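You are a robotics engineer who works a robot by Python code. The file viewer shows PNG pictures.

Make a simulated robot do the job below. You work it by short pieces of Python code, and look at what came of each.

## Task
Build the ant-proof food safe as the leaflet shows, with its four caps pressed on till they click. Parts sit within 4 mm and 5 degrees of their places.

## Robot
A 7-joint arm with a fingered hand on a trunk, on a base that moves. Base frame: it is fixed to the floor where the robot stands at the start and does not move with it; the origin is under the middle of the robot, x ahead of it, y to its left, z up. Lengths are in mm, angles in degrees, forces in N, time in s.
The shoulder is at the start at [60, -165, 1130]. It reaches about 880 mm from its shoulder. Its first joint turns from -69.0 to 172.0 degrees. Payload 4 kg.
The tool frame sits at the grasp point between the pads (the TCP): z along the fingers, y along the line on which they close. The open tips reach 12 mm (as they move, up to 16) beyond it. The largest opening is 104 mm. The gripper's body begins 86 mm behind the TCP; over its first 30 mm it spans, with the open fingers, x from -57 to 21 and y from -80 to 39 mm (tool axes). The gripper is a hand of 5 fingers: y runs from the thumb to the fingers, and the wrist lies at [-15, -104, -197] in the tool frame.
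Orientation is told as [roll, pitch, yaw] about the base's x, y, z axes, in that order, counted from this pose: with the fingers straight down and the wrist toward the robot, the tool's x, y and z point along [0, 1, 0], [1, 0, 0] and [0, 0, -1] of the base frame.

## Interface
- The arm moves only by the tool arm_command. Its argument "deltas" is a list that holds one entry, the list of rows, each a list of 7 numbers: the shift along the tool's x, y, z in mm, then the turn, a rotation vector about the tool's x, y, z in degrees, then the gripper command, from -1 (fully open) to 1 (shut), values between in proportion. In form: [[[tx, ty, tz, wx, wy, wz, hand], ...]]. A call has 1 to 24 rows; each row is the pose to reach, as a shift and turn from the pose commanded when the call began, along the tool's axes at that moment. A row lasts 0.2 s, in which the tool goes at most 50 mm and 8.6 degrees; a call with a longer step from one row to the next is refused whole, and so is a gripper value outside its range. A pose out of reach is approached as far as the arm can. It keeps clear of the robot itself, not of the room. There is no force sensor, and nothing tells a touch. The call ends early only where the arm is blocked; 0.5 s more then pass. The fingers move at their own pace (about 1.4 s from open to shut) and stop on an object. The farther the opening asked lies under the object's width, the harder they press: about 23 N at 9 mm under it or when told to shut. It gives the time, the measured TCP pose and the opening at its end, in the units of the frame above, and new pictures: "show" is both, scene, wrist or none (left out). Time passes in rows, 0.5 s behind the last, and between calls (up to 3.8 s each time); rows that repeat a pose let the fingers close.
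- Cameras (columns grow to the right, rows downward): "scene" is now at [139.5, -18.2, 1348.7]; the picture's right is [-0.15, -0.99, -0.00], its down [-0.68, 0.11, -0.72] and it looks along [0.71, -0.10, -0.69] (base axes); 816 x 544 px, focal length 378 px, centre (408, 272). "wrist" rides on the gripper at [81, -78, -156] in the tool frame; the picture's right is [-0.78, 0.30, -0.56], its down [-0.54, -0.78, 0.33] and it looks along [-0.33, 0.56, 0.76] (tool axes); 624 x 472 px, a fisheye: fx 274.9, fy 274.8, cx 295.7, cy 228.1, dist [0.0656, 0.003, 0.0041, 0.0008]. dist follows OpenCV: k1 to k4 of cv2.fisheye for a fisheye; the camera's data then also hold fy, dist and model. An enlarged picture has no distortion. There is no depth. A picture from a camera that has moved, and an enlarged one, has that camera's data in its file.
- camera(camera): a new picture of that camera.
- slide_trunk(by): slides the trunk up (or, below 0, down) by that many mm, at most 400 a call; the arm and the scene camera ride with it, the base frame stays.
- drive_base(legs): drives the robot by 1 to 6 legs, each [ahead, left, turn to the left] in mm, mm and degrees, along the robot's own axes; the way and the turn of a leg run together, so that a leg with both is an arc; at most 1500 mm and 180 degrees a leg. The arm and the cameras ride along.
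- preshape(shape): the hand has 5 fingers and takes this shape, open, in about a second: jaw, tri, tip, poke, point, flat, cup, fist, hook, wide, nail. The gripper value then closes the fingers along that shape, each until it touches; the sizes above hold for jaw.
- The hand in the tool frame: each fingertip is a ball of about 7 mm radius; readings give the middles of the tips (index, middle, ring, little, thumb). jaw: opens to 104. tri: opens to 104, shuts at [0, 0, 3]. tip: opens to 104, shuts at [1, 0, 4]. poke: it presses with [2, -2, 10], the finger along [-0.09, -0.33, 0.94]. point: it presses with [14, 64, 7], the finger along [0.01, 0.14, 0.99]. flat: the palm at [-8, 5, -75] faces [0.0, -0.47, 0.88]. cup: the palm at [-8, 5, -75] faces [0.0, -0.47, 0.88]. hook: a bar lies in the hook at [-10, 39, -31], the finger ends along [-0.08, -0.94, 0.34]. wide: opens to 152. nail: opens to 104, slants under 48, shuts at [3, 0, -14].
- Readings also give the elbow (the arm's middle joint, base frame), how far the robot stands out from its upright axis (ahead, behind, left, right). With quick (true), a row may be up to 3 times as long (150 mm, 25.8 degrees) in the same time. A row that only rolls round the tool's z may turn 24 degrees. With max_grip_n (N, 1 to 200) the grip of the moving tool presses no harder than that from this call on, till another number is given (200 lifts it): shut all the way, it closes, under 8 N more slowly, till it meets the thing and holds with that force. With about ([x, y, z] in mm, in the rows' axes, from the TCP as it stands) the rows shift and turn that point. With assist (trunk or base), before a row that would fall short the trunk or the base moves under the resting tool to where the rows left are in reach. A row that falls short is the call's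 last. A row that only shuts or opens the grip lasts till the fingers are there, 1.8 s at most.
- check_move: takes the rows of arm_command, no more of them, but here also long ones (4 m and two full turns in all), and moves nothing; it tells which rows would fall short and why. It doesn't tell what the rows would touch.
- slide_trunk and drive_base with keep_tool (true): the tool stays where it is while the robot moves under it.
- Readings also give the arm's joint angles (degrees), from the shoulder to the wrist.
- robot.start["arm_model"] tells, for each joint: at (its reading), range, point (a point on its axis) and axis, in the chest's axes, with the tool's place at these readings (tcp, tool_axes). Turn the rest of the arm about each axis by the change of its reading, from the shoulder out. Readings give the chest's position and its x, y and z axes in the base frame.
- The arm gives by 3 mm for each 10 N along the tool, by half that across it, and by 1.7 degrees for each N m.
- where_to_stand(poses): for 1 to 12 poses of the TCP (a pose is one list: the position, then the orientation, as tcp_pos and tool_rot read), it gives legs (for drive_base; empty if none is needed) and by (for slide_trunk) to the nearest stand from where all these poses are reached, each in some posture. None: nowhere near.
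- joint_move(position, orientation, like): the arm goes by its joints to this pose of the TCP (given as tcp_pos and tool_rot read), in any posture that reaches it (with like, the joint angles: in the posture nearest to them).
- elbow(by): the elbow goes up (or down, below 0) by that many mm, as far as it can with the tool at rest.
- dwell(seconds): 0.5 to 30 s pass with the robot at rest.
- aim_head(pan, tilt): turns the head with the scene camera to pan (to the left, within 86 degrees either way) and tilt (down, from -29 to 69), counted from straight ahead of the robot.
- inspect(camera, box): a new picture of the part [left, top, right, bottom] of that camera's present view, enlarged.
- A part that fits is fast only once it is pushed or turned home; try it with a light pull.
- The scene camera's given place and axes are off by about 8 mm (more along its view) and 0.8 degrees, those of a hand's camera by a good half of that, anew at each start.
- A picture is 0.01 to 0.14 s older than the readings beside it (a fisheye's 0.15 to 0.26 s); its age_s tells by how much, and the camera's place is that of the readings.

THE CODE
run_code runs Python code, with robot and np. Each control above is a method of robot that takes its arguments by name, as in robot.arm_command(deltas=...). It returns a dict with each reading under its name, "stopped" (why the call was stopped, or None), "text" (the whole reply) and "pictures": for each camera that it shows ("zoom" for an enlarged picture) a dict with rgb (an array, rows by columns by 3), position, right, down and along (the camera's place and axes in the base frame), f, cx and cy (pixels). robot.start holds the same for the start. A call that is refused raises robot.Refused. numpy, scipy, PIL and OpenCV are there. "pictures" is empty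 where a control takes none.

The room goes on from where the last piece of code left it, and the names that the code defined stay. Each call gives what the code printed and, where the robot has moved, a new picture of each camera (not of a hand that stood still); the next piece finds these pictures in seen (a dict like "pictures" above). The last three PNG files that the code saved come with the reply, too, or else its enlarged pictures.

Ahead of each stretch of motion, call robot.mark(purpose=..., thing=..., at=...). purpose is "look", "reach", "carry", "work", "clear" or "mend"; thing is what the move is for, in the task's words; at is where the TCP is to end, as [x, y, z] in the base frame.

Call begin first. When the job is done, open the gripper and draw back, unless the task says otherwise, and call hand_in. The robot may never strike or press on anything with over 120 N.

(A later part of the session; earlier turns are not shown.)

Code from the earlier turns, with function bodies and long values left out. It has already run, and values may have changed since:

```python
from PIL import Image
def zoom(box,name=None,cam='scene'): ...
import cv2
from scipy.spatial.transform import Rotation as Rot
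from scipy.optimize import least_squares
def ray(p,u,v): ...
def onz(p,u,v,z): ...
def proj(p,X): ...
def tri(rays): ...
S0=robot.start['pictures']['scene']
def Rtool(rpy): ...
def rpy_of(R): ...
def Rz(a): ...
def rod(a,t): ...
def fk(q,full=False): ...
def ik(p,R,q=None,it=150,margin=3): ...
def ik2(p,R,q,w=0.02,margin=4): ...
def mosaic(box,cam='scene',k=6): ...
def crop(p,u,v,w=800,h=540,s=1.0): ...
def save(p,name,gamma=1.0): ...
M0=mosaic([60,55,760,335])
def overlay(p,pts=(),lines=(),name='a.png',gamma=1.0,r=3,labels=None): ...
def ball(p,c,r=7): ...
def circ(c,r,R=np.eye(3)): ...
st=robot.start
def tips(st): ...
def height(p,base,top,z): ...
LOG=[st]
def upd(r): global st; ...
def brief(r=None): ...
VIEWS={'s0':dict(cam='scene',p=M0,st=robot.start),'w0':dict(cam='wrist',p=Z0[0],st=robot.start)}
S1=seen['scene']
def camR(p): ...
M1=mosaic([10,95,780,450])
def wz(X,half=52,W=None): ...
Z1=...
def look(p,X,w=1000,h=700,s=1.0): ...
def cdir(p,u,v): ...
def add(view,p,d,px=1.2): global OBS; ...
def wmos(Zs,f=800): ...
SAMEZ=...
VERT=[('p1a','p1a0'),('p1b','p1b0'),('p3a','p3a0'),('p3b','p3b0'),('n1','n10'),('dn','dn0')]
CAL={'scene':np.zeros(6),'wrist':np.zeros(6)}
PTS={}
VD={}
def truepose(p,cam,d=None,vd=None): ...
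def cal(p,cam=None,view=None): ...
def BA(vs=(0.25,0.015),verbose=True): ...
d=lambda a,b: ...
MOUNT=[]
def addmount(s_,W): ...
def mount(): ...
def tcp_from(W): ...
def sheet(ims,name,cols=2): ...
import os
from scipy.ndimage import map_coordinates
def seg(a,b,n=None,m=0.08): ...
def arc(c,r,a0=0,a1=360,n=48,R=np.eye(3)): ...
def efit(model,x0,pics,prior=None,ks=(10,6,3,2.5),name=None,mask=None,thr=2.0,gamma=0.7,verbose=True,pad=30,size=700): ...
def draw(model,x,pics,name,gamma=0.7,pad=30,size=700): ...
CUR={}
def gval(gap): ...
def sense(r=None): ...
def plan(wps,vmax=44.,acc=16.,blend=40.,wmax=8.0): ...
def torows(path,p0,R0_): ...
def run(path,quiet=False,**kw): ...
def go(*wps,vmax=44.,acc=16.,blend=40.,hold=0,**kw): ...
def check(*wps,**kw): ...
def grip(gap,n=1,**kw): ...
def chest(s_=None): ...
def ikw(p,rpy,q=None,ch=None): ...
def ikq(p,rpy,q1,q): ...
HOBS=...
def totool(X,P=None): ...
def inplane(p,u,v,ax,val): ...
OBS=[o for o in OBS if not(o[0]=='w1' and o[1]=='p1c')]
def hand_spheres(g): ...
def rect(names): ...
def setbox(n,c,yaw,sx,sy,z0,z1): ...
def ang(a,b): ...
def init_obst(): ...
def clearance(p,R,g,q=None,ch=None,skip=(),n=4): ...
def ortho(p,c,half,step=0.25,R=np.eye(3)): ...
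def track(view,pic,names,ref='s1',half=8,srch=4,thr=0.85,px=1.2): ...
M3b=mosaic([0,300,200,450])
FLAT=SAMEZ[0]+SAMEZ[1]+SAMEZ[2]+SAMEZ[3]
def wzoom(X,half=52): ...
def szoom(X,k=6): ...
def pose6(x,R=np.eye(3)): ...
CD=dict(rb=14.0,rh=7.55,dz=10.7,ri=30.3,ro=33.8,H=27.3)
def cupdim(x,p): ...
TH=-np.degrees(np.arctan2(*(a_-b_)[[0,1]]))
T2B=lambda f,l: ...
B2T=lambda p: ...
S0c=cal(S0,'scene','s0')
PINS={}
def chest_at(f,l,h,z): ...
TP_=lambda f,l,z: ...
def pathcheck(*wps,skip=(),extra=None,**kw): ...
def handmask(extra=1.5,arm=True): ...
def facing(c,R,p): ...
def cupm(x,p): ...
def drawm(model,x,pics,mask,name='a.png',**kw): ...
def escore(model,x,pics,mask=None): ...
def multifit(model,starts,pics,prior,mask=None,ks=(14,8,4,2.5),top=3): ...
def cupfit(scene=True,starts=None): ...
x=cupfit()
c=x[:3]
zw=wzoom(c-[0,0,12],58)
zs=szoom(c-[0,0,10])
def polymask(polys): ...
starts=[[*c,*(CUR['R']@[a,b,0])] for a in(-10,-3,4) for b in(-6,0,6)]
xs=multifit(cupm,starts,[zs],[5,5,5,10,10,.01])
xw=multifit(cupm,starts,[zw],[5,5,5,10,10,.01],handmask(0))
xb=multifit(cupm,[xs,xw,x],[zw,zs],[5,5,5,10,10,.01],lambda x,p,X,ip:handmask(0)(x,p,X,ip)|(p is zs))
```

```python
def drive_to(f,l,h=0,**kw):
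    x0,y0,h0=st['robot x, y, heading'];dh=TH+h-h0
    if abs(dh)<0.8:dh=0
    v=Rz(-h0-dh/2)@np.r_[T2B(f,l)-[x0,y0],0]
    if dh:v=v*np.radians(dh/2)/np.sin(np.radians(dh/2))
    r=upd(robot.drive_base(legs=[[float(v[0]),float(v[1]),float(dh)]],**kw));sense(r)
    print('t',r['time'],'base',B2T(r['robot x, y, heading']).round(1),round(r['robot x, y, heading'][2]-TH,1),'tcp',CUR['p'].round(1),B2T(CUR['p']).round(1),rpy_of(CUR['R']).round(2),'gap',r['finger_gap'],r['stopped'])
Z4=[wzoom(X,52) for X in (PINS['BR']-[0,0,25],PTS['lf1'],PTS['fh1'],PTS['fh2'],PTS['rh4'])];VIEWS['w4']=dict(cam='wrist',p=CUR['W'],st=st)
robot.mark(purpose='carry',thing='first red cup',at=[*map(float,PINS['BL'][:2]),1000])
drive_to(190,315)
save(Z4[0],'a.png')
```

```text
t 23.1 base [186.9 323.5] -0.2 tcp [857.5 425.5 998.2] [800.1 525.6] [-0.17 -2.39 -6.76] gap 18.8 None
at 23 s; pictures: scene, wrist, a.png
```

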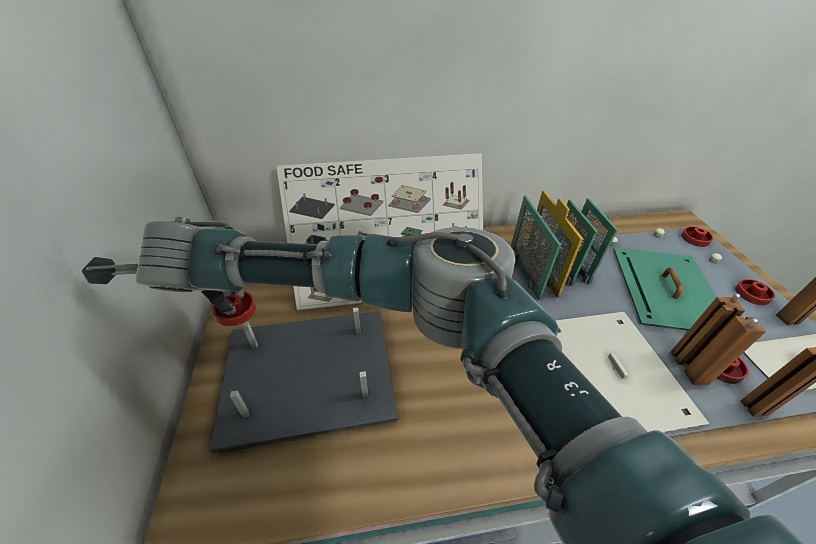

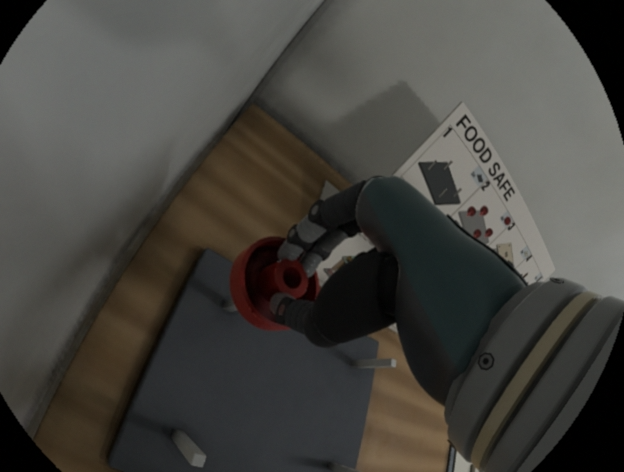

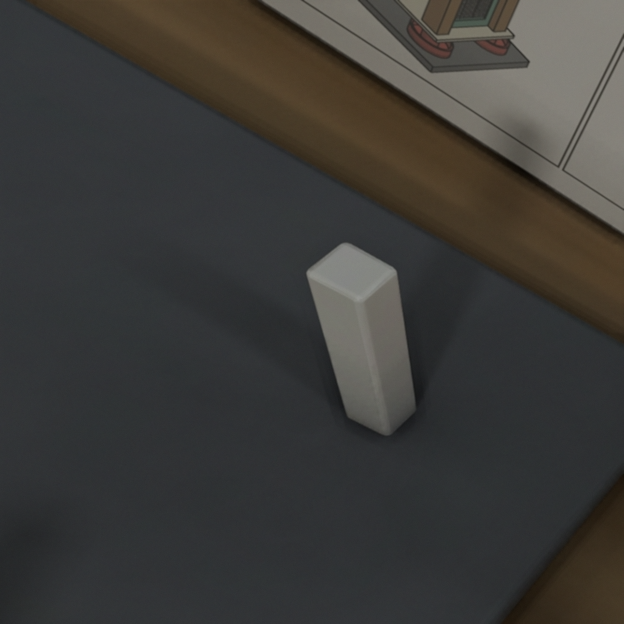

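```python
S5=cal(seen['scene'],'scene');VIEWS['s5']=dict(cam='scene',p=seen['scene'],st=st);VIEWS['w5']=dict(cam='wrist',p=seen['wrist'],st=st)
def hline(p,uv):
    o,d_=ray(p,*uv);d_=np.r_[d_[:2],0];return np.r_[o[:2],0],d_/np.linalg.norm(d_)
X,e=tri([hline(S5,(130,12)),hline(S5,(205,205)),hline(S0c,(95,10)),hline(S0c,(155,146))]);print('corner',B2T(X),e)
M5=mosaic([200,280,410,455]);M5b=mosaic([540,190,816,435])
Z5=[wzoom(X,52) for X in (PINS['BR']-[0,0,35],PINS['FL']-[0,0,35],PINS['BL']-[0,0,55],PINS['FR']-[0,0,65])]
track('s5',M5b,FLAT)
save(cal(M5,'scene'),'a.png',0.7);sheet([(255*(z['rgb']/255.)**0.6).astype(np.uint8) for z in Z5],'b.png')
```

```text
corner [1145.547  645.22 ] [np.float64(3.96508796355684), np.float64(4.281136441432608), np.float64(3.4254133483786973), np.float64(3.1075365107047332)]
s5 {'fl2': (np.float64(-0.2), np.float64(0.6)), 'fl3': (np.float64(0.2), np.float64(0.5)), 'fh2': (np.float64(0.1), np.float64(0.3)), 'fh3': (np.float64(0.1), np.float64(0.3)), 'rf2': (np.float64(0.2), np.float64(1.4)), 'rh1': (np.float64(0.1), np.float64(0.1)), 'rh2': (np.float64(0.1), np.float64(1.3)), 'rh4': (np.float64(0.2), np.float64(0.1)), 'c3': (np.float64(0.1), np.float64(0.9)), 'c4': (np.float64(0.1), np.float64(1.0))}
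at 23 s; pictures: a.png, b.png
```

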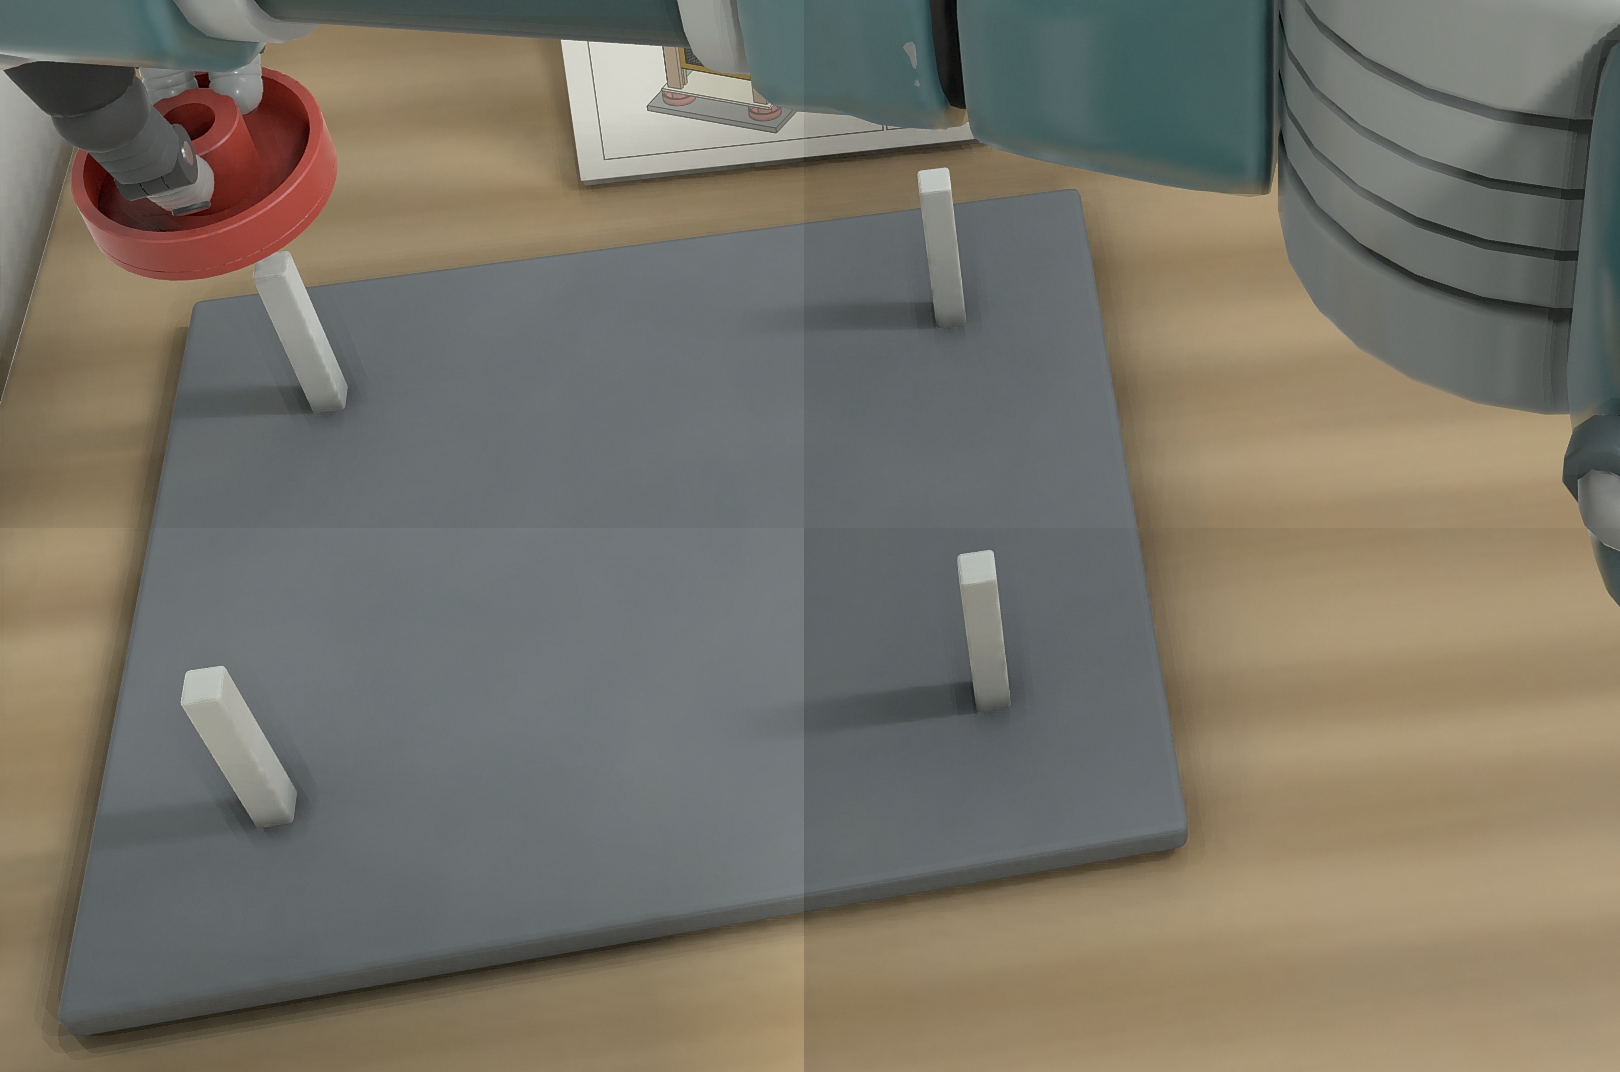

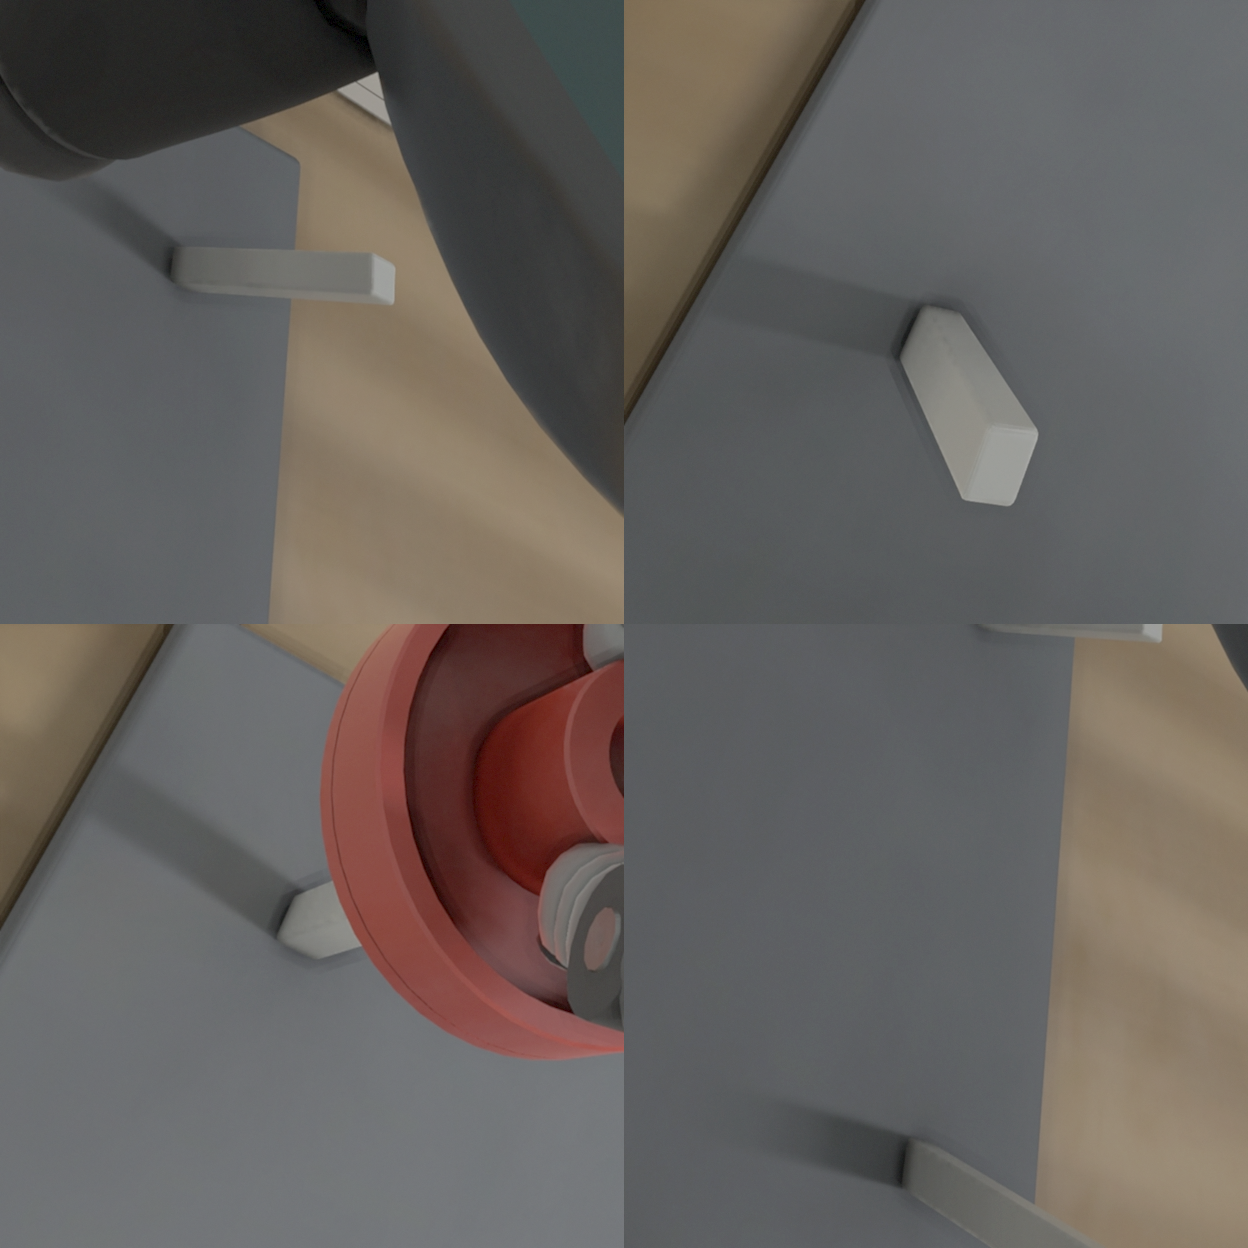

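```python
setbox('wallL',T2B(600,745),TH,3000,200,0,2500);setbox('wallB',T2B(1240,0),TH,200,3000,0,2500)
add('s5',M5,dict(qFL=(205,684),qFR=(976,567),qBR=(934,180),lf1=(604,159)))
add('w5',Z5[0],dict(qBR=(383,278)));add('w5',Z5[1],dict(qFL=(376,465)));add('w4',Z4[0],dict(qBR=(352,271)))
for z in Z4[2:]:
    z=dict(z,cal=False,**{k:VIEWS['w4']['p'][k] for k in('position','right','down','along')});track('w4',z,FLAT,ref=['w2','w1'],half=10)
BA(vs=(0.4,0.02));ZM=np.mean([PTS[n][2] for n in SAMEZ[5] if n in PTS]);print('mat',ZM,PTS['qFL'],PTS['qFR'],PTS['qBR'],d('qFL','qFR'),d('qFR','qBR'))
def recal(z,view):
    v=VIEWS[view];return cal(dict({k:x for k,x in z.items() if k not in('fa',)},cal=False,**{k:v['p'][k] for k in('position','right','down','along')}),v['cam'],view)
def boxedges(c,R,h,p,sil=False,skipbottom=False,m=0.08):
    """visible edges of a box (centre c, axes R, half sizes h) from picture p; stable per picture"""
    v=R.T@(p['position']-c);key=('vis',tuple(np.round(h,-1)),tuple(np.round(c/40)))
    vis={(a,s):s*v[a]>h[a] for a in range(3) for s in(-1,1)};out=[]
    for a in range(3):
        b,e=(a+1)%3,(a+2)%3
        for sb in(-1,1):
            for se in(-1,1):
                n=vis[b,sb]+vis[e,se]
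                if n==0 or(sil and n==2):continue
                if skipbottom and((b==2 and sb<0)or(e==2 and se<0)):continue
                P=np.zeros((2,3));P[:,a]=[-h[a],h[a]];P[:,b]=sb*h[b];P[:,e]=se*h[e]
                out.append(seg(*(c+P@R.T),n=int(np.clip(round(h[a],-0)//1.5,4,24)),m=m))
    return out
PO={'FL':(-70,100),'FR':(-70,-100),'BL':(70,100),'BR':(70,-100)}
def pinxy(x,n):return np.array(x[:2])+(Rz(x[3])@[*PO[n],0])[:2]
def rpin(c,R,w,zt,zb,p,r=0.9):
    # silhouette of a square pin with rounded edges
    v=R.T@(p['position']-c);v=v/np.linalg.norm(v);out=[];u=v[:2]/np.linalg.norm(v[:2]);n=np.array([-u[1],u[0]]);hw=w/2-r
    for s in(1,-1):
        q=np.sign(s*n)*hw+s*n*r;out.append(seg(c+R@[*q,zb+4],c+R@[*q,zt-2],n=20))
    for a in(0,1):
        s=-np.sign(v[a]);e=np.zeros(3);e[a]=s;t=np.zeros(3);t[1-a]=1;nn=np.cross(t,v);nn/=np.linalg.norm(nn);nn*=np.sign(nn@e)
        q=e*hw+np.array([0,0,zt-r])+nn*r;out.append(seg(c+R@(q-t*hw*.8),c+R@(q+t*hw*.8),n=6))
    return out
def basem(x,p):
    # x: cx,cy,ztop,yaw,width
    L=[]
    for n in p.get('pins',PO):L+=rpin(np.r_[pinxy(x,n),x[2]],Rz(x[3]),x[4],0,-64,p)
    return L
c_=(PTS['qFL']+PTS['qBR'])/2
pics=[recal(M0,'s0'),dict(recal(M1,'s1'),pins=['FR','BR']),dict(recal(M3b,'s3'),pins=['FR','BR']),recal(M5,'s5'),dict(recal(Z4[0],'w4'),pins=['BR']),dict(recal(Z5[0],'w5'),pins=['BR']),dict(recal(Z5[1],'w5'),pins=['FL'])]
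BASE=efit(basem,[*c_,-5.6,10],pics,ks=(6,4,2.5))
for p in pics:efit(basem,BASE,[p],prior=[3,3,.01,.001,1],ks=(4,2.5))
draw(basem,BASE,pics[3:],'a.png',size=600)
print(height(recal(M5,'s5'),(993,711),(979,583),866))
```

```text
w4 {'fl2': (np.float64(0.2), np.float64(0.7)), 'fh1': (np.float64(-0.3), np.float64(1.1)), 'fh2': (np.float64(-0.0), np.float64(1.2))}
w4 {'fl2': (np.float64(0.3), np.float64(0.9)), 'fh1': (np.float64(-0.3), np.float64(1.1)), 'fh2': (np.float64(-0.0), np.float64(1.3)), 'rf3': (np.float64(0.3), np.float64(2.0)), 'rh4': (np.float64(-0.1), np.float64(0.6))}
w4 {'fl2': (np.float64(0.3), np.float64(0.9)), 'fh2': (np.float64(-0.1), np.float64(1.3)), 'rf3': (np.float64(0.3), np.float64(2.0)), 'rh4': (np.float64(-0.2), np.float64(0.6))}
scene [ 1.906  0.977 -2.463  0.424  0.722 -0.511] +- [0.726 0.647 0.945 0.048 0.041 0.036]
wrist [-0.153 -0.239  2.985  0.021  0.164 -0.699] +- [0.493 0.527 1.012 0.045 0.049 0.037]
rms 0.5084149353783413 point sd [0.618 0.736 0.87 ]
bad []
view d {'s0': [0.12, -0.05, 0.09, -0.0, -0.01, -0.01], 's1': [0.05, 0.11, 0.0, 0.01, 0.0, 0.01], 's2': [-0.09, -0.04, -0.11, 0.0, 0.0, -0.0], 's3': [0.07, 0.09, 0.03, 0.0, -0.0, 0.01], 's5': [-0.15, -0.1, -0.01, -0.0, 0.0, -0.0], 'w0': [0.96, -0.47, 0.34, 0.0, -0.01, -0.02], 'w1': [-0.41, 0.26, -0.08, 0.01, 0.0, 0.0], 'w2': [0.02, 0.39, -0.29, -0.0, 0.01, 0.01], 'w4': [-0.11, -0.22, -0.0, -0.0, 0.0, -0.0], 'w5': [0.15, 0.09, 0.02, 0.0, -0.0, 0.0]}
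mat 858.9098166172175 [718.791 433.566 935.31 ] [699.612 235.225 935.265] [838.643 221.682 935.27 ] 199.26641247276316 139.68945419477657
fit [778.74 328.06 935.84  -5.55   9.8 ] sd [0.07 0.04 0.09 0.02 0.03] n [207, 104, 104, 206, 52, 52, 22] med 0.37 in 0.97
fit [778.99 328.11 935.84  -5.55   9.78] sd [0.16 0.1  0.01 0.   0.07] n [207] med 0.24 in 1.0
fit [778.8  328.14 935.84  -5.55   9.77] sd [0.14 0.12 0.01 0.   0.07] n [104] med 0.25 in 1.0
fit [778.84 328.18 935.84  -5.55   9.78] sd [0.15 0.12 0.01 0.   0.08] n [104] med 0.26 in 1.0
fit [778.99 328.09 935.84  -5.55   9.93] sd [0.14 0.05 0.01 0.   0.07] n [205] med 0.26 in 0.99
fit [778.67 328.03 935.84  -5.55   9.76] sd [0.13 0.1  0.01 0.   0.07] n [52] med 0.06 in 1.0
fit [778.37 328.44 935.84  -5.55   9.82] sd [0.09 0.33 0.01 0.   0.12] n [52] med 0.16 in 1.0
fit [779.31 328.33 935.84  -5.55  10.37] sd [0.11 0.17 0.01 0.   0.08] n [43] med 0.18 in 0.93
(array([694.712, 236.102, 866.   ]), np.float64(69.17504547246119), np.float64(0.2879904327370447))
at 23 s; pictures: a.png
```

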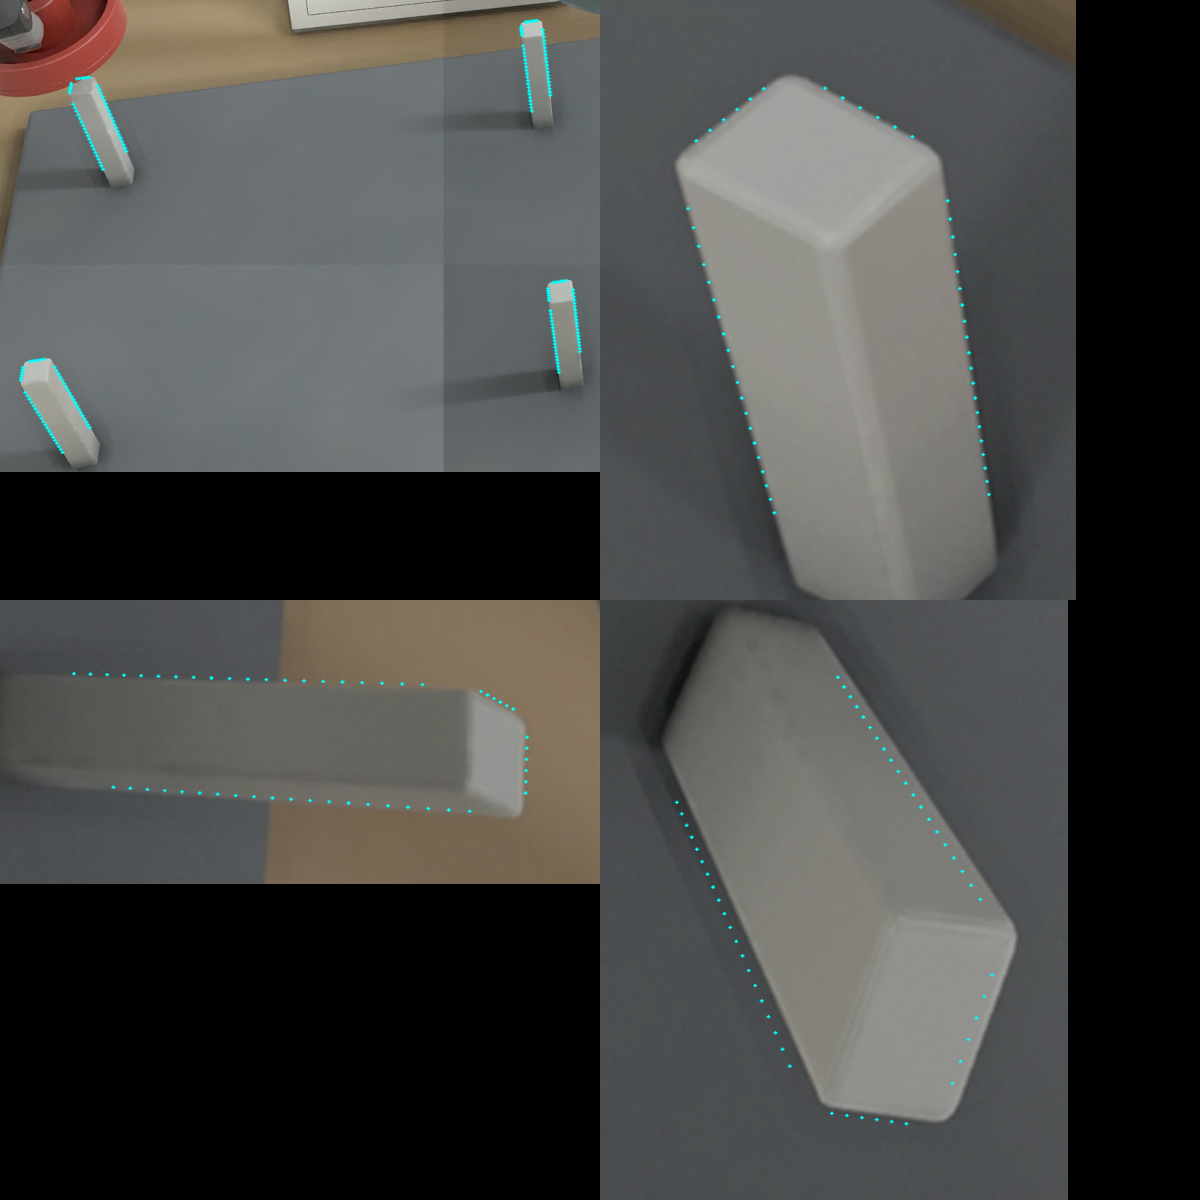

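```python
DIST=[('qFL','qFR',200),('qFR','qBR',140),('qBL','qBR',200),('qFL','qBL',140),('qFL','qBR',244.13),('fh1','fh2',140),('fh2','fh3',200),('fh3','fh4',140),('fh4','fh1',200),('rh1','rh2',150),('rh2','rh3',210),('rh3','rh4',150),('rh4','rh1',210)]
import inspect as _i
_ls=least_squares
def BA(vs=(0.4,0.02),verbose=True):
    names=sorted({o[1] for o in OBS});names=[n for n in names if sum(o[1]==n for o in OBS)>=2]
    vn=sorted({o[0] for o in OBS}|{o[0] for o in HOBS});ob=[o for o in OBS if o[1] in names];ix={n:i for i,n in enumerate(names)}
    X0=[]
    for n in names:
        rs=[]
        for o in ob:
            if o[1]==n:
                oo,R=truepose(VIEWS[o[0]]['p'],VIEWS[o[0]]['cam']);rs.append((oo,R@o[2]))
        X0.append(tri(rs)[0])
    x0=np.r_[CAL['scene'],CAL['wrist'],np.zeros(6*len(vn)),np.ravel(X0)]
    vi=np.array([vn.index(o[0]) for o in ob]);ni=np.array([ix[o[1]] for o in ob]);D=np.array([o[2] for o in ob]);sg=np.array([o[3] for o in ob])
    E1=np.cross([0,1.,0],D);E1/=np.linalg.norm(E1,axis=1)[:,None];E2=np.cross(D,E1)
    GR=np.array([camR(VIEWS[v]['p']) for v in vn]);GO=np.array([VIEWS[v]['p']['position'] for v in vn],float);isw=np.array([VIEWS[v]['cam']=='wrist' for v in vn]).astype(int)
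    def f(x,det=False):
        c=x[:12].reshape(2,6)[isw];vd=x[12:12+6*len(vn)].reshape(-1,6);X=x[12+6*len(vn):].reshape(-1,3)
        PO_=GO+np.einsum('nij,nj->ni',GR,c[:,:3])+vd[:,:3];PR=Rot.from_rotvec(vd[:,3:],degrees=True).as_matrix()@GR@Rot.from_rotvec(c[:,3:],degrees=True).as_matrix()
        C=np.einsum('nij,ni->nj',PR[vi],X[ni]-PO_[vi]);C/=np.linalg.norm(C,axis=1)[:,None]
        r=np.c_[(C*E1).sum(1),(C*E2).sum(1)]/sg[:,None]
        if det:return r
        out=[r.ravel(),x[:3]/6,x[3:6]/0.6,x[6:9]/3.5,x[9:12]/0.35,(vd[:,:3]/vs[0]).ravel(),(vd[:,3:]/vs[1]).ravel()]
        for g in SAMEZ:
            z=X[[ix[n] for n in g if n in ix],2]
            if len(z)>1:out.append((z-z.mean())/0.2)
        for a,b in VERT:
            if a in ix and b in ix:out.append((X[ix[a]]-X[ix[b]])[:2]/0.3)
        out.append([(np.linalg.norm(X[ix[a]]-X[ix[b]])-L)/0.12 for a,b,L in DIST if a in ix and b in ix])
        for v,P,d,s in HOBS:
            i=vn.index(v);out.append(np.cross(PR[i].T@(P-PO_[i]),d)/s)
        return np.concatenate(out)
    s=least_squares(f,x0,loss='soft_l1',f_scale=1.5,x_scale='jac',max_nfev=25);x=s.x
    CAL['scene']=x[:6];CAL['wrist']=x[6:12]
    for i,v in enumerate(vn):VD[v]=x[12+6*i:18+6*i]
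    sd=np.sqrt(np.diag(np.linalg.inv(s.jac.T@s.jac)))
    for i,n in enumerate(names):PTS[n]=x[12+6*len(vn)+3*i:][:3]
    r=f(x,True)
    if verbose:
        print('scene',x[:6],'+-',sd[:6]);print('wrist',x[6:12],'+-',sd[6:12]);print('rms',np.sqrt((r**2).mean()))
        print('bad',[(o[0],o[1],np.round(e,1).tolist()) for o,e in zip(ob,r) if np.abs(e).max()>2.5])
        print('view d',{v:np.round(VD[v][:3],2).tolist() for v in vn})
def pin1(x,p):return rpin(np.r_[x[:2],BASE[2]],Rz(BASE[3]),9.9,0,-64,p)
def pinobs(view,p,ns):
    for n in ns:
        x=efit(pin1,pinxy(BASE,n),[p],ks=(9,5,2.5),verbose=False);add(view,p,{'q'+n:proj(p,np.r_[x,BASE[2]])},px=0.5*max(1,p['f']/1500))
for v,p in zip(('s0','s1','s3','s5','w4','w5','w5'),pics):pinobs(v,p,p.get('pins',PO))
c=CUR['p']+CUR['R']@[2.3,0,-1.6]
zw=wzoom(c-[0,0,12],58);zs=szoom(c-[0,0,10]);m=handmask(0)
xw=multifit(cupm,[[*c,0,0,0],[*(c+[1,0,0]),0,0,0]],[zw],[5,5,5,3,3,.01],m);xs=multifit(cupm,[[*c,0,0,0],[*(c+[0,-1,0]),0,0,0]],[zs],[1,1,1,3,3,.01])
add('w5',zw,{'held1':proj(zw,xw[:3]-pose6(xw)[1][:,2]*11)},px=0.8);add('s5',zs,{'held1':proj(zs,xs[:3]-pose6(xs)[1][:,2]*11)},px=0.6)
BA();ZM=np.mean([PTS[n][2] for n in SAMEZ[5] if n in PTS]);print('mat',ZM,[PTS['q'+n] for n in PO],PTS['held1'])
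save(zw,'a.png',0.6)
```

```text
[np.float64(4.44), np.float64(4.44)]
fit [857.54 427.84 999.95   0.81   0.62   0.  ] sd [0.11 0.12 0.26 0.28 0.25 0.01] n [147] med 0.79 in 0.81
[np.float64(3.98), np.float64(3.94)]
fit [ 857.71  426.06 1000.21    0.13    0.28    0.  ] sd [0.6  0.22 0.61 0.38 0.32 0.01] n [191] med 0.8 in 0.84
scene [ 1.574  1.295 -2.241  0.438  0.755 -0.536] +- [0.693 0.611 0.939 0.043 0.04  0.036]
wrist [-0.278 -0.549  3.095  0.009  0.181 -0.7  ] +- [0.471 0.537 1.014 0.044 0.046 0.038]
rms 0.5375451116651935
bad [('s5', 'held1', [-0.4, 3.1])]
view d {'s0': [0.07, -0.1, 0.07], 's1': [0.08, 0.04, 0.06], 's2': [-0.08, -0.05, -0.09], 's3': [0.1, 0.09, 0.09], 's5': [-0.18, 0.04, -0.12], 'w0': [0.74, -0.66, 0.27], 'w1': [-0.64, 0.03, -0.08], 'w2': [-0.05, 0.29, -0.39], 'w4': [-0.13, -0.33, -0.21], 'w5': [0.42, 1.24, 0.41]}
mat 858.649932603726 [array([719.057, 434.347, 934.987]), array([699.775, 235.316, 935.02 ]), array([858.394, 420.929, 934.957]), array([839.127, 221.864, 935.019])] [859.995 427.123 985.405]
at 23 s; pictures: a.png
```

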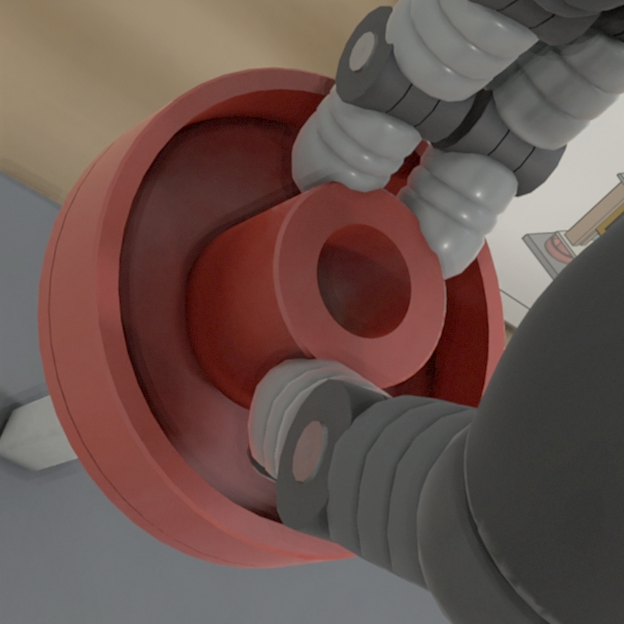

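```python
OBS=[o for o in OBS if o[1]!='held1'];BA(vs=(0.5,0.04))
BASE=np.array([*np.mean([PTS['q'+n] for n in PO],0),(ang('qFR','qBR')+ang('qFL','qBL')+ang('qFR','qFL')+ang('qBR','qBL')-180)/4,9.9]);print(BASE)
ZB=BASE[2]-69.3
def lateral(pairs):
    """pairs: (picture, held point, target point) -> horizontal shift that brings held over target"""
    A=[];b=[]
    for p,h,t in pairs:
        u=(np.array(t[:2])-p['position'][:2]);L=np.linalg.norm(u);u/=L;n=np.array([-u[1],u[0]])
        A.append(n);b.append(n@(np.array(t[:2])-np.array(h[:2])));print('  n',n.round(2),'lat %.2f'%b[-1],'along %.2f'%(u@(np.array(t[:2])-np.array(h[:2]))))
    return np.linalg.lstsq(np.array(A),np.array(b),rcond=None)[0]
def occ_cyl(c,r,z0,z1):
    def m(x,p,X,ip):
        ok=np.ones(len(X),bool);o=p['position']
        for z in np.linspace(z0,z1,5):
            t=(z-o[2])/(X[:,2]-o[2]);Q=o+t[:,None]*(X-o);ok&=~((np.linalg.norm(Q[:,:2]-c[:2],axis=1)<r)&(t<1))
        return ok
    return m
def pinlow(x,p):
    c=np.r_[x[:2],BASE[2]];R=Rz(BASE[3]);L=rpin(c,R,9.9,0,-70,p);v=R.T@(p['position']-c)
    for a in(0,1):
        if abs(v[a])>8:
            e=np.zeros(3);e[a]=np.sign(v[a])*4.8;t=np.zeros(3);t[1-a]=3.5;e[2]=ZB-BASE[2];L.append(seg(c+R@(e-t),c+R@(e+t),n=5))
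    return L
def cup_vs_pin(n,xc0=None,name='a.png',scene=True):
    c=CUR['p']+CUR['R']@(INH if xc0 is None else xc0);t=pinxy(BASE,n);m=handmask(0)
    zw=wzoom(c-[0,0,12],58);zp=wzoom(np.r_[t,ZB+20],52)
    xw=multifit(cupm,[[*c,0,0,0],[*(c+[1,0,0]),0,0,0],[*(c+[0,1,0]),0,0,0]],[zw],[3,3,3,3,3,.01],m)
    occ=occ_cyl(xw,36,xw[2]-28,xw[2]-10);mm=lambda *a:occ(*a)&m(*a)
    pw=efit(pinlow,t,[zp],prior=[1,1],ks=(12,6,2.5),mask=mm)
    bot=lambda x,tilt:x[:3]-pose6(np.r_[x[:3],tilt,0])[1][:,2]*(CD['H']-12)
    ims=[];pairs=[(zw,bot(xw,xw[3:5]),pw)];tilt=xw[3:5]
    drawm(cupm,xw,[zw],m,name,size=420,gamma=0.55);ims.append(np.array(Image.open(name)));drawm(pinlow,pw,[zp],mm,name,size=420,gamma=0.55) if mm(pw,zp,np.concatenate(pinlow(pw,zp)),0).sum()>1 else None;ims.append(np.array(Image.open(name)))
    if scene:
        zs=szoom(c-[0,0,42]);xs=multifit(cupm,[[*xw[:3],0,0,0],[*(xw[:3]+[0,-1.2,0]),0,0,0],[*(xw[:3]+[0,1.2,0]),0,0,0]],[zs],[1,1,1,3,3,.01])
        ps=efit(pinlow,t,[zs],prior=[1,1],ks=(6,4,2.5),mask=occ);pairs.append((zs,bot(xs,xs[3:5]),ps));tilt=(2*xw[3:5]+xs[3:5])/3
        draw(lambda x,p:cupm(xs,p)+pinlow(ps,p),xs,[zs],name,size=420,gamma=0.55);ims.append(np.array(Image.open(name)))
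    sheet(ims,name,3);dxy=lateral(pairs)
    dxy=dxy-(pose6(np.r_[0,0,0,tilt,0])[1][:2,2]*-12)
    print('shift',dxy,'tilt',tilt,'cup bottom above pin top %.1f'%(xw[2]-CD['H']-BASE[2]),'in tool',totool(xw[:3]));return dxy,tilt,xw
INH=np.array([2.3,0,-1.6])
dxy,tilt,xw=cup_vs_pin('BL')
```

```text
scene [ 1.561  1.073 -2.282  0.425  0.752 -0.523] +- [0.764 0.657 1.008 0.049 0.047 0.044]
wrist [-0.375 -0.648  3.112  0.01   0.186 -0.705] +- [0.509 0.585 1.084 0.051 0.051 0.046]
rms 0.5045234536063783
bad []
view d {'s0': [0.05, -0.02, 0.06], 's1': [0.08, 0.0, 0.03], 's2': [-0.12, -0.07, -0.14], 's3': [0.1, 0.06, 0.08], 's5': [-0.13, 0.02, -0.03], 'w0': [0.75, -0.62, 0.26], 'w1': [-0.66, -0.05, -0.01], 'w2': [-0.06, 0.31, -0.45], 'w4': [-0.06, -0.3, -0.17], 'w5': [0.34, 1.21, 0.31]}
[779.24  328.21  935.12   -5.529   9.9  ]
[np.float64(4.47), np.float64(4.47), np.float64(4.46)]
fit [857.97 428.05 999.75   0.78   0.58   0.  ] sd [0.1  0.11 0.24 0.25 0.24 0.01] n [150] med 0.74 in 0.82
fit [858.27 419.94] sd [0.17 0.18] n [13] med 0.15 in 1.0
[np.float64(3.99), np.float64(3.92), np.float64(3.91)]
fit [ 857.67  426.   1000.03   -0.02    0.12   -0.  ] sd [0.6  0.22 0.61 0.37 0.32 0.01] n [188] med 0.85 in 0.82
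fit [858.73 421.  ] sd [0.36 0.13] n [52] med 0.0 in 1.0
  n [0.8 0.6] lat -4.64 along 6.91
  n [-0.3   0.95] lat -5.09 along -0.47
shift [-1.35  -5.909] tilt [0.515 0.431] cup bottom above pin top 37.5 in tool [ 2.549  0.196 -1.554]
at 23 s; pictures: a.png
```

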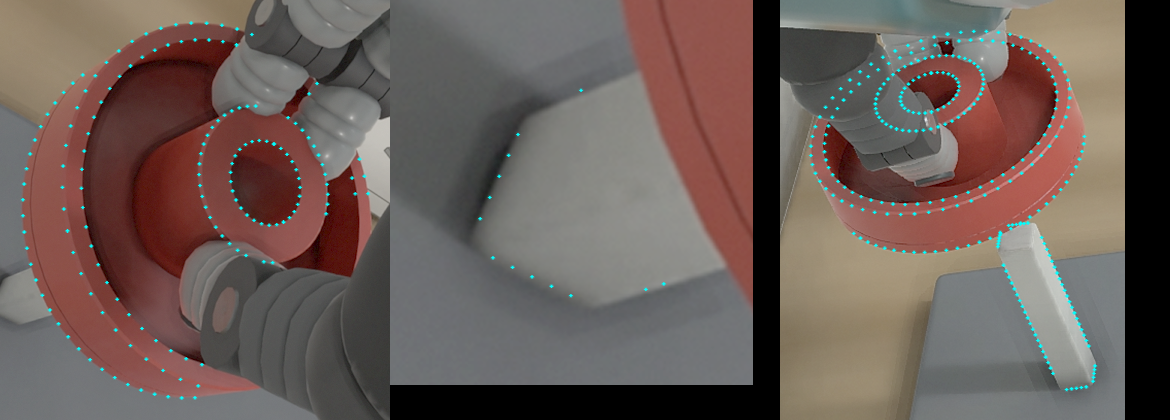

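```python
c=xw[:3];m=handmask(0)
for half in(45,52,70,100):
    z=wzoom(c-[0,0,12],half);print(half,round(z['f']),end=' ');efit(cupm,xw,[z],prior=[5,5,5,3,3,.01],ks=(8,4,2.5),mask=m)
zw=wzoom(c-[0,0,0],58);zs=szoom(c)
TPn=CUR['p']+np.array(st['fingertips'])@CUR['R'].T
overlay(zw,lines=[ball(zw,x,6) for x in TPn[[0,1,4]]],name='a.png',gamma=0.55);overlay(crop(zs,408,272,800,624,2),lines=[ball(zs,x,6) for x in TPn[[0,1,4]]],name='b.png',gamma=0.55)
sheet([np.array(Image.open('a.png')),np.array(Image.open('b.png'))],'a.png');os.remove('b.png')
print(mount()[0],np.std([m_[0] for m_ in MOUNT],0),np.mean([m_[0] for m_ in MOUNT],0),len(MOUNT))
for l in LOG[-2:]:print(l['tcp_pos'],l['joint angles'],l['fingertips'])
```

```text
45 1809 fit [857.89 428.07 999.92   0.73   0.68   0.  ] sd [0.12 0.12 0.26 0.22 0.25 0.01] n [126] med 1.07 in 0.68
52 1559 fit [858.02 428.01 999.68   0.86   0.7    0.  ] sd [0.1  0.11 0.22 0.24 0.22 0.01] n [151] med 0.86 in 0.77
70 1136 fit [857.9  428.05 999.89   0.81   0.64   0.  ] sd [0.12 0.13 0.27 0.29 0.27 0.01] n [150] med 0.73 in 0.93
100 754 fit [858.08 427.92 999.61   0.91   0.7    0.  ] sd [0.16 0.18 0.37 0.4  0.39 0.01] n [159] med 0.51 in 0.9
[  81.375  -77.646 -155.921] [0.931 0.936 1.032] [  81.784  -77.259 -155.836] 11
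[813.5, 54.3, 999.0] [81.2, -5.6, -89.8, 69.3, 42.5, -78.7, 79.1] [[8.1, 15.5, 4.0], [-9.0, 15.5, 4.3], [-24.7, -4.1, -66.3], [-36.4, -5.1, -69.8], [0.3, -19.1, 3.2]]
[856.8, 424.5, 1000.7] [81.1, -5.6, -89.8, 69.2, 42.5, -78.7, 79.1] [[8.1, 15.5, 4.0], [-9.0, 15.5, 4.3], [-24.7, -4.1, -66.3], [-36.4, -5.1, -69.8], [0.3, -19.1, 3.2]]
at 23 s; pictures: a.png
```

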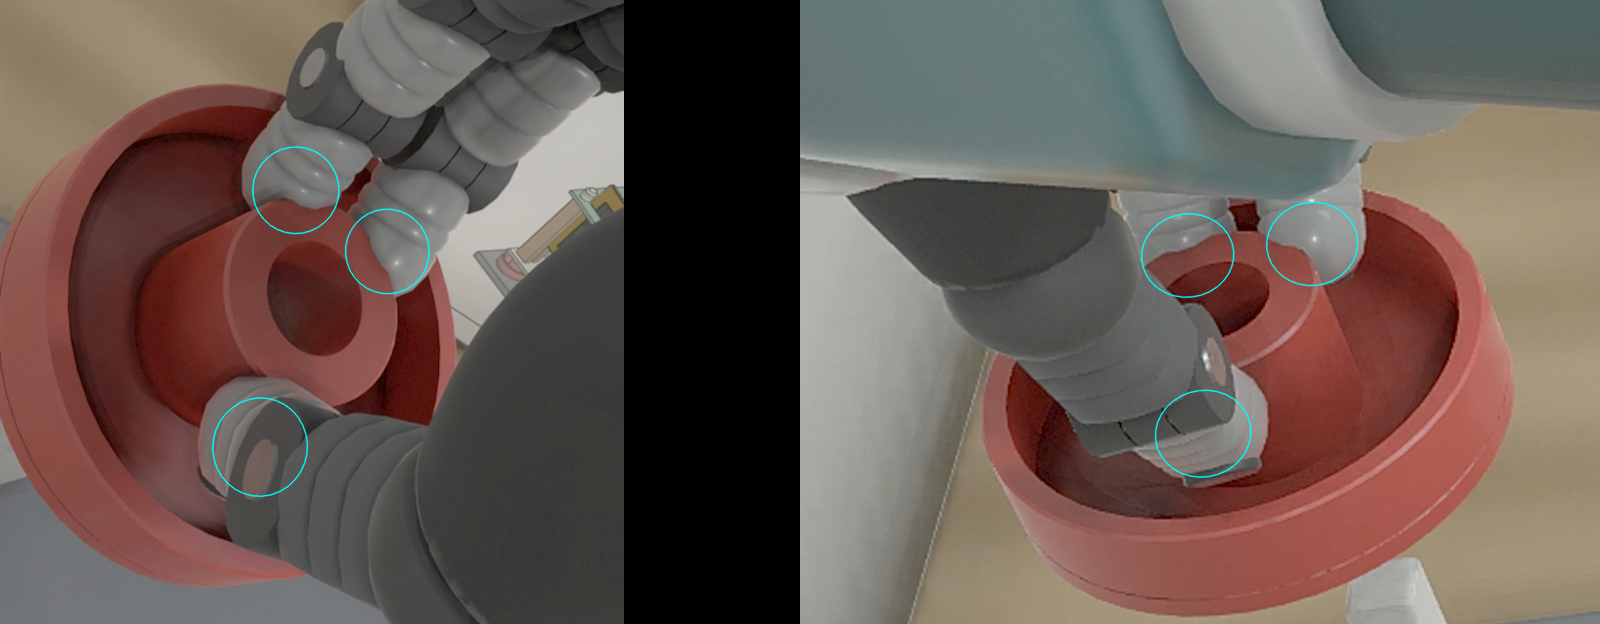

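```python
C0=recal(M0,'s0');C1=recal(M1,'s1')
sift=cv2.SIFT_create(3000)
def roi(p,pts):
    m=np.zeros(p['rgb'].shape[:2],np.uint8);cv2.fillConvexPoly(m,np.array(pts,np.int32),255);return m
def s2m(M,S,pts):return [((u-S['cx'])/S['f']*M['f']+M['cx'],(v-S['cy'])/S['f']*M['f']+M['cy']) for u,v in pts]
k0,d0=sift.detectAndCompute(cv2.cvtColor(M0['rgb'],7),roi(M0,s2m(M0,S0,[(186,66),(378,66),(380,190),(200,190)])))
k1,d1=sift.detectAndCompute(cv2.cvtColor(M1['rgb'],7),roi(M1,s2m(M1,S1,[(24,110),(284,100),(302,260),(70,275)])))
mt=[a for a,b in cv2.BFMatcher().knnMatch(d0,d1,k=2) if a.distance<0.7*b.distance]
X=[tri([ray(C0,*k0[a.queryIdx].pt),ray(C1,*k1[a.trainIdx].pt)]) for a in mt];X=np.array([x for x,e in X if e[0]<0.3])
ok=np.ones(len(X),bool)
for t in(20,5,2,1):
    c=X[ok].mean(0);n=np.linalg.svd(X[ok]-c)[2][2];ok=np.abs((X-c)@n)<t
n*=-np.sign(n[0]);ex=np.cross([0,0,1],n);ex/=np.linalg.norm(ex);RL=np.c_[ex,np.cross(ex,n),n];LC=c;print(ok.sum(),c,n,np.std((X[ok]-c)@n))
o_=ortho(C0,LC,230,0.5,RL);g=cv2.cvtColor(o_,7)
mk=np.zeros_like(g);uv=((X[ok]-LC)@RL[:,:2]+230)*2;cv2.fillConvexPoly(mk,cv2.convexHull(uv.astype(np.int32)),255)
cs=cv2.goodFeaturesToTrack(g,24,0.05,110,mask=mk,blockSize=15)[:,0]
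LEAF={}
for i,(u,v) in enumerate(cs):LEAF['L%d'%i]=LC+RL[:,0]*(u/2-230)+RL[:,1]*(v/2-230)
def ltrack(view,pic,half=12,srch=5,thr=0.8,px=0.8):
    pc=recal(pic,view);got={}
    for n,P in LEAF.items():
        if (P-pc['position'])@pc['along']<50:continue
        bl=max(np.linalg.norm(P-pc['position'])/pc['f']/0.25*0.7,0.5)
        T=cv2.GaussianBlur(ortho(LREF,P,half,R=RL),(0,0),bl);I=ortho(pc,P,half+srch,R=RL)
        if (I.max(2)==0).mean()>0.002:continue
        m=cv2.matchTemplate(I.astype(np.float32),T.astype(np.float32),cv2.TM_CCOEFF_NORMED);j,i=np.unravel_index(m.argmax(),m.shape)
        if m.max()<thr or min(i,j)==0 or max(i,j)==len(m)-1:continue
        sub=lambda a,b,c:0.5*(a-c)/(a-2*b+c)
        dx=(i+sub(*m[j,i-1:i+2]))*0.25-srch;dy=(j+sub(*m[j-1:j+2,i]))*0.25-srch
        add(view,pc,{n:proj(pc,P+RL[:,0]*dx+RL[:,1]*dy)},px=px*max(1,pc['f']/1400));got[n]=(round(float(dx),1),round(float(dy),1))
    print(view,got)
LREF=C0
ltrack('s0',M0);ltrack('s1',M1)
M5c=mosaic([280,150,490,235]);ltrack('s5',M5c)
Z5b=[zoom(b,None,'wrist') for b in ([400,110,504,214],[450,180,554,284])]
for z in Z5b:ltrack('w5',z)
for z in Z4[:2]:ltrack('w4',z)
ltrack('w1',Z1[12])
BA(vs=(1.5,0.3));print({v:np.round(VD[v][3:],2).tolist() for v in VD})
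Image.fromarray(o_[::2,::2]).save('a.png')
```

```text
403 [998.17  125.835 998.122] [-0.859  0.104  0.501] 0.43126019378750474
s0 {'L0': (0.0, 0.0), 'L1': (0.0, -0.0), 'L2': (-0.0, -0.0), 'L3': (0.0, 0.0), 'L4': (-0.0, 0.0), 'L5': (-0.0, 0.0), 'L6': (-0.0, 0.0), 'L7': (0.0, 0.1), 'L8': (0.0, 0.0), 'L9': (0.0, 0.0), 'L10': (0.0, 0.0), 'L11': (-0.0, 0.0), 'L12': (-0.0, -0.0), 'L13': (0.0, 0.0), 'L14': (0.0, -0.0), 'L15': (0.0, 0.0), 'L16': (-0.0, -0.0), 'L17': (-0.0, -0.0), 'L18': (0.0, 0.0), 'L19': (-0.0, -0.0), 'L20': (-0.0, 0.0), 'L21': (0.0, 0.0), 'L22': (-0.0, -0.0), 'L23': (-0.0, 0.0)}
s1 {'L0': (0.0, -0.0), 'L1': (-0.0, -0.0), 'L2': (-0.0, -0.1), 'L3': (0.0, -0.0), 'L4': (0.0, 0.0), 'L5': (-0.0, -0.0), 'L6': (0.0, -0.0), 'L7': (0.0, 0.1), 'L8': (0.0, -0.0), 'L9': (0.0, 0.0), 'L10': (0.1, 0.0), 'L11': (-0.0, -0.0), 'L12': (-0.0, -0.0), 'L13': (-0.0, 0.0), 'L14': (0.0, -0.0), 'L15': (-0.0, -0.0), 'L16': (0.0, -0.0), 'L17': (0.0, -0.0), 'L18': (0.0, -0.0), 'L19': (-0.0, -0.0), 'L20': (0.0, -0.0), 'L21': (0.0, 0.0), 'L22': (-0.0, -0.0), 'L23': (0.0, -0.0)}
s5 {'L1': (-0.1, 0.0), 'L2': (-0.1, 0.0), 'L3': (-0.1, 0.0), 'L4': (-0.1, 0.1), 'L5': (-0.0, 0.0), 'L6': (-0.0, 0.1), 'L7': (-0.0, 0.1), 'L8': (-0.1, 0.0), 'L9': (-0.1, 0.1), 'L10': (-0.0, 0.1), 'L17': (-0.1, 0.1), 'L22': (-0.1, 0.0), 'L23': (-0.1, 0.0)}
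w5 {'L5': (-0.1, 0.4), 'L12': (-0.1, 0.4), 'L22': (-0.2, 0.3)}
w5 {'L4': (-0.3, 0.5), 'L6': (-0.3, 0.5), 'L7': (-0.2, 0.6)}
w4 {}
w4 {'L11': (0.3, 0.6)}
w1 {'L0': (0.0, 0.8), 'L3': (-0.0, 0.7), 'L9': (-0.0, 0.7), 'L10': (0.2, 0.7), 'L14': (0.2, 0.6), 'L15': (0.2, 0.7), 'L16': (0.2, 0.8), 'L20': (0.0, 0.7), 'L21': (-0.1, 0.6)}
scene [ 0.522  0.421 -2.903  0.358  0.765 -0.459] +- [1.317 1.074 1.439 0.145 0.157 0.161]
wrist [-0.335 -1.138  2.273  0.003  0.132 -0.605] +- [0.877 1.026 1.465 0.142 0.141 0.153]
rms 0.42521890844281834
bad [('w1', 'n3', [-2.6, 0.4])]
view d {'s0': [-0.01, 0.1, 0.09], 's1': [-0.03, -0.09, 0.06], 's2': [-0.16, -0.17, -0.13], 's3': [0.21, 0.06, 0.25], 's5': [-0.16, 0.11, -0.16], 'w0': [1.16, -0.94, 0.4], 'w1': [-0.89, -0.25, -0.06], 'w2': [0.09, 0.45, -0.8], 'w4': [-0.09, -0.51, 0.15], 'w5': [0.49, 1.6, 0.01]}
{'s0': [-0.05, -0.04, 0.01], 's1': [-0.03, -0.02, 0.03], 'w0': [0.04, 0.05, -0.02], 'w1': [-0.01, 0.03, 0.02], 's2': [-0.01, 0.08, -0.09], 'w2': [-0.07, 0.15, 0.09], 's3': [-0.05, -0.01, 0.02], 's5': [-0.05, -0.05, 0.01], 'w4': [-0.03, -0.0, 0.03], 'w5': [-0.11, -0.09, 0.06]}
at 23 s; pictures: a.png
```

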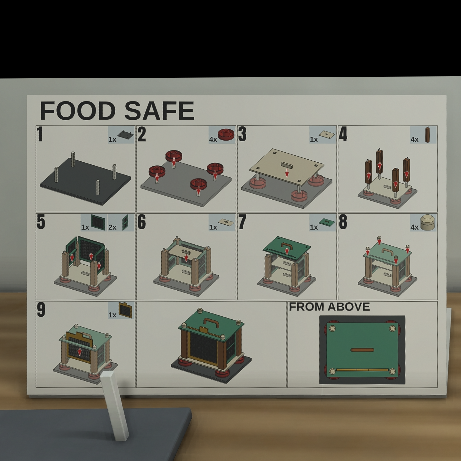

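```python
BA(vs=(0.6,0.04),verbose=False)
r=robot.camera(camera='wrist');print(r['text'][:300],r['pictures']['wrist']['position'],r['pictures']['wrist']['age_s'])
r=upd(robot.dwell(seconds=1.0));sense(r);CUR['S']=robot.camera(camera='scene')['pictures']['scene'];print(r['time'],CUR['W']['position'],CUR['p'])
dxy,tilt,xw=cup_vs_pin('BL')
```

```text
taken [ 783.7  516.7 1150.5] 0.201
24.1 [ 783.4  518.7 1150.9] [857.796 427.23  999.027]
[np.float64(4.46), np.float64(4.46), np.float64(4.45)]
fit [ 858.13  429.78 1000.69    0.65    0.46    0.  ] sd [0.11 0.12 0.24 0.25 0.24 0.01] n [147] med 0.87 in 0.84
fit [859.2  421.57] sd [0.18 0.19] n [13] med 0.41 in 1.0
[np.float64(4.0), np.float64(3.93), np.float64(3.82)]
fit [ 857.12  427.7  1000.35    0.44    0.5     0.  ] sd [0.6  0.22 0.61 0.39 0.32 0.01] n [191] med 0.77 in 0.87
fit [858.7  421.01] sd [0.3  0.12] n [56] med 0.02 in 1.0
  n [0.79 0.61] lat -4.15 along 7.38
  n [-0.3   0.95] lat -7.01 along -0.40
shift [ 0.421 -7.368] tilt [0.579 0.473] cup bottom above pin top 38.5 in tool [ 2.566  0.109 -1.673]
at 24 s; pictures: scene, wrist, a.png
```

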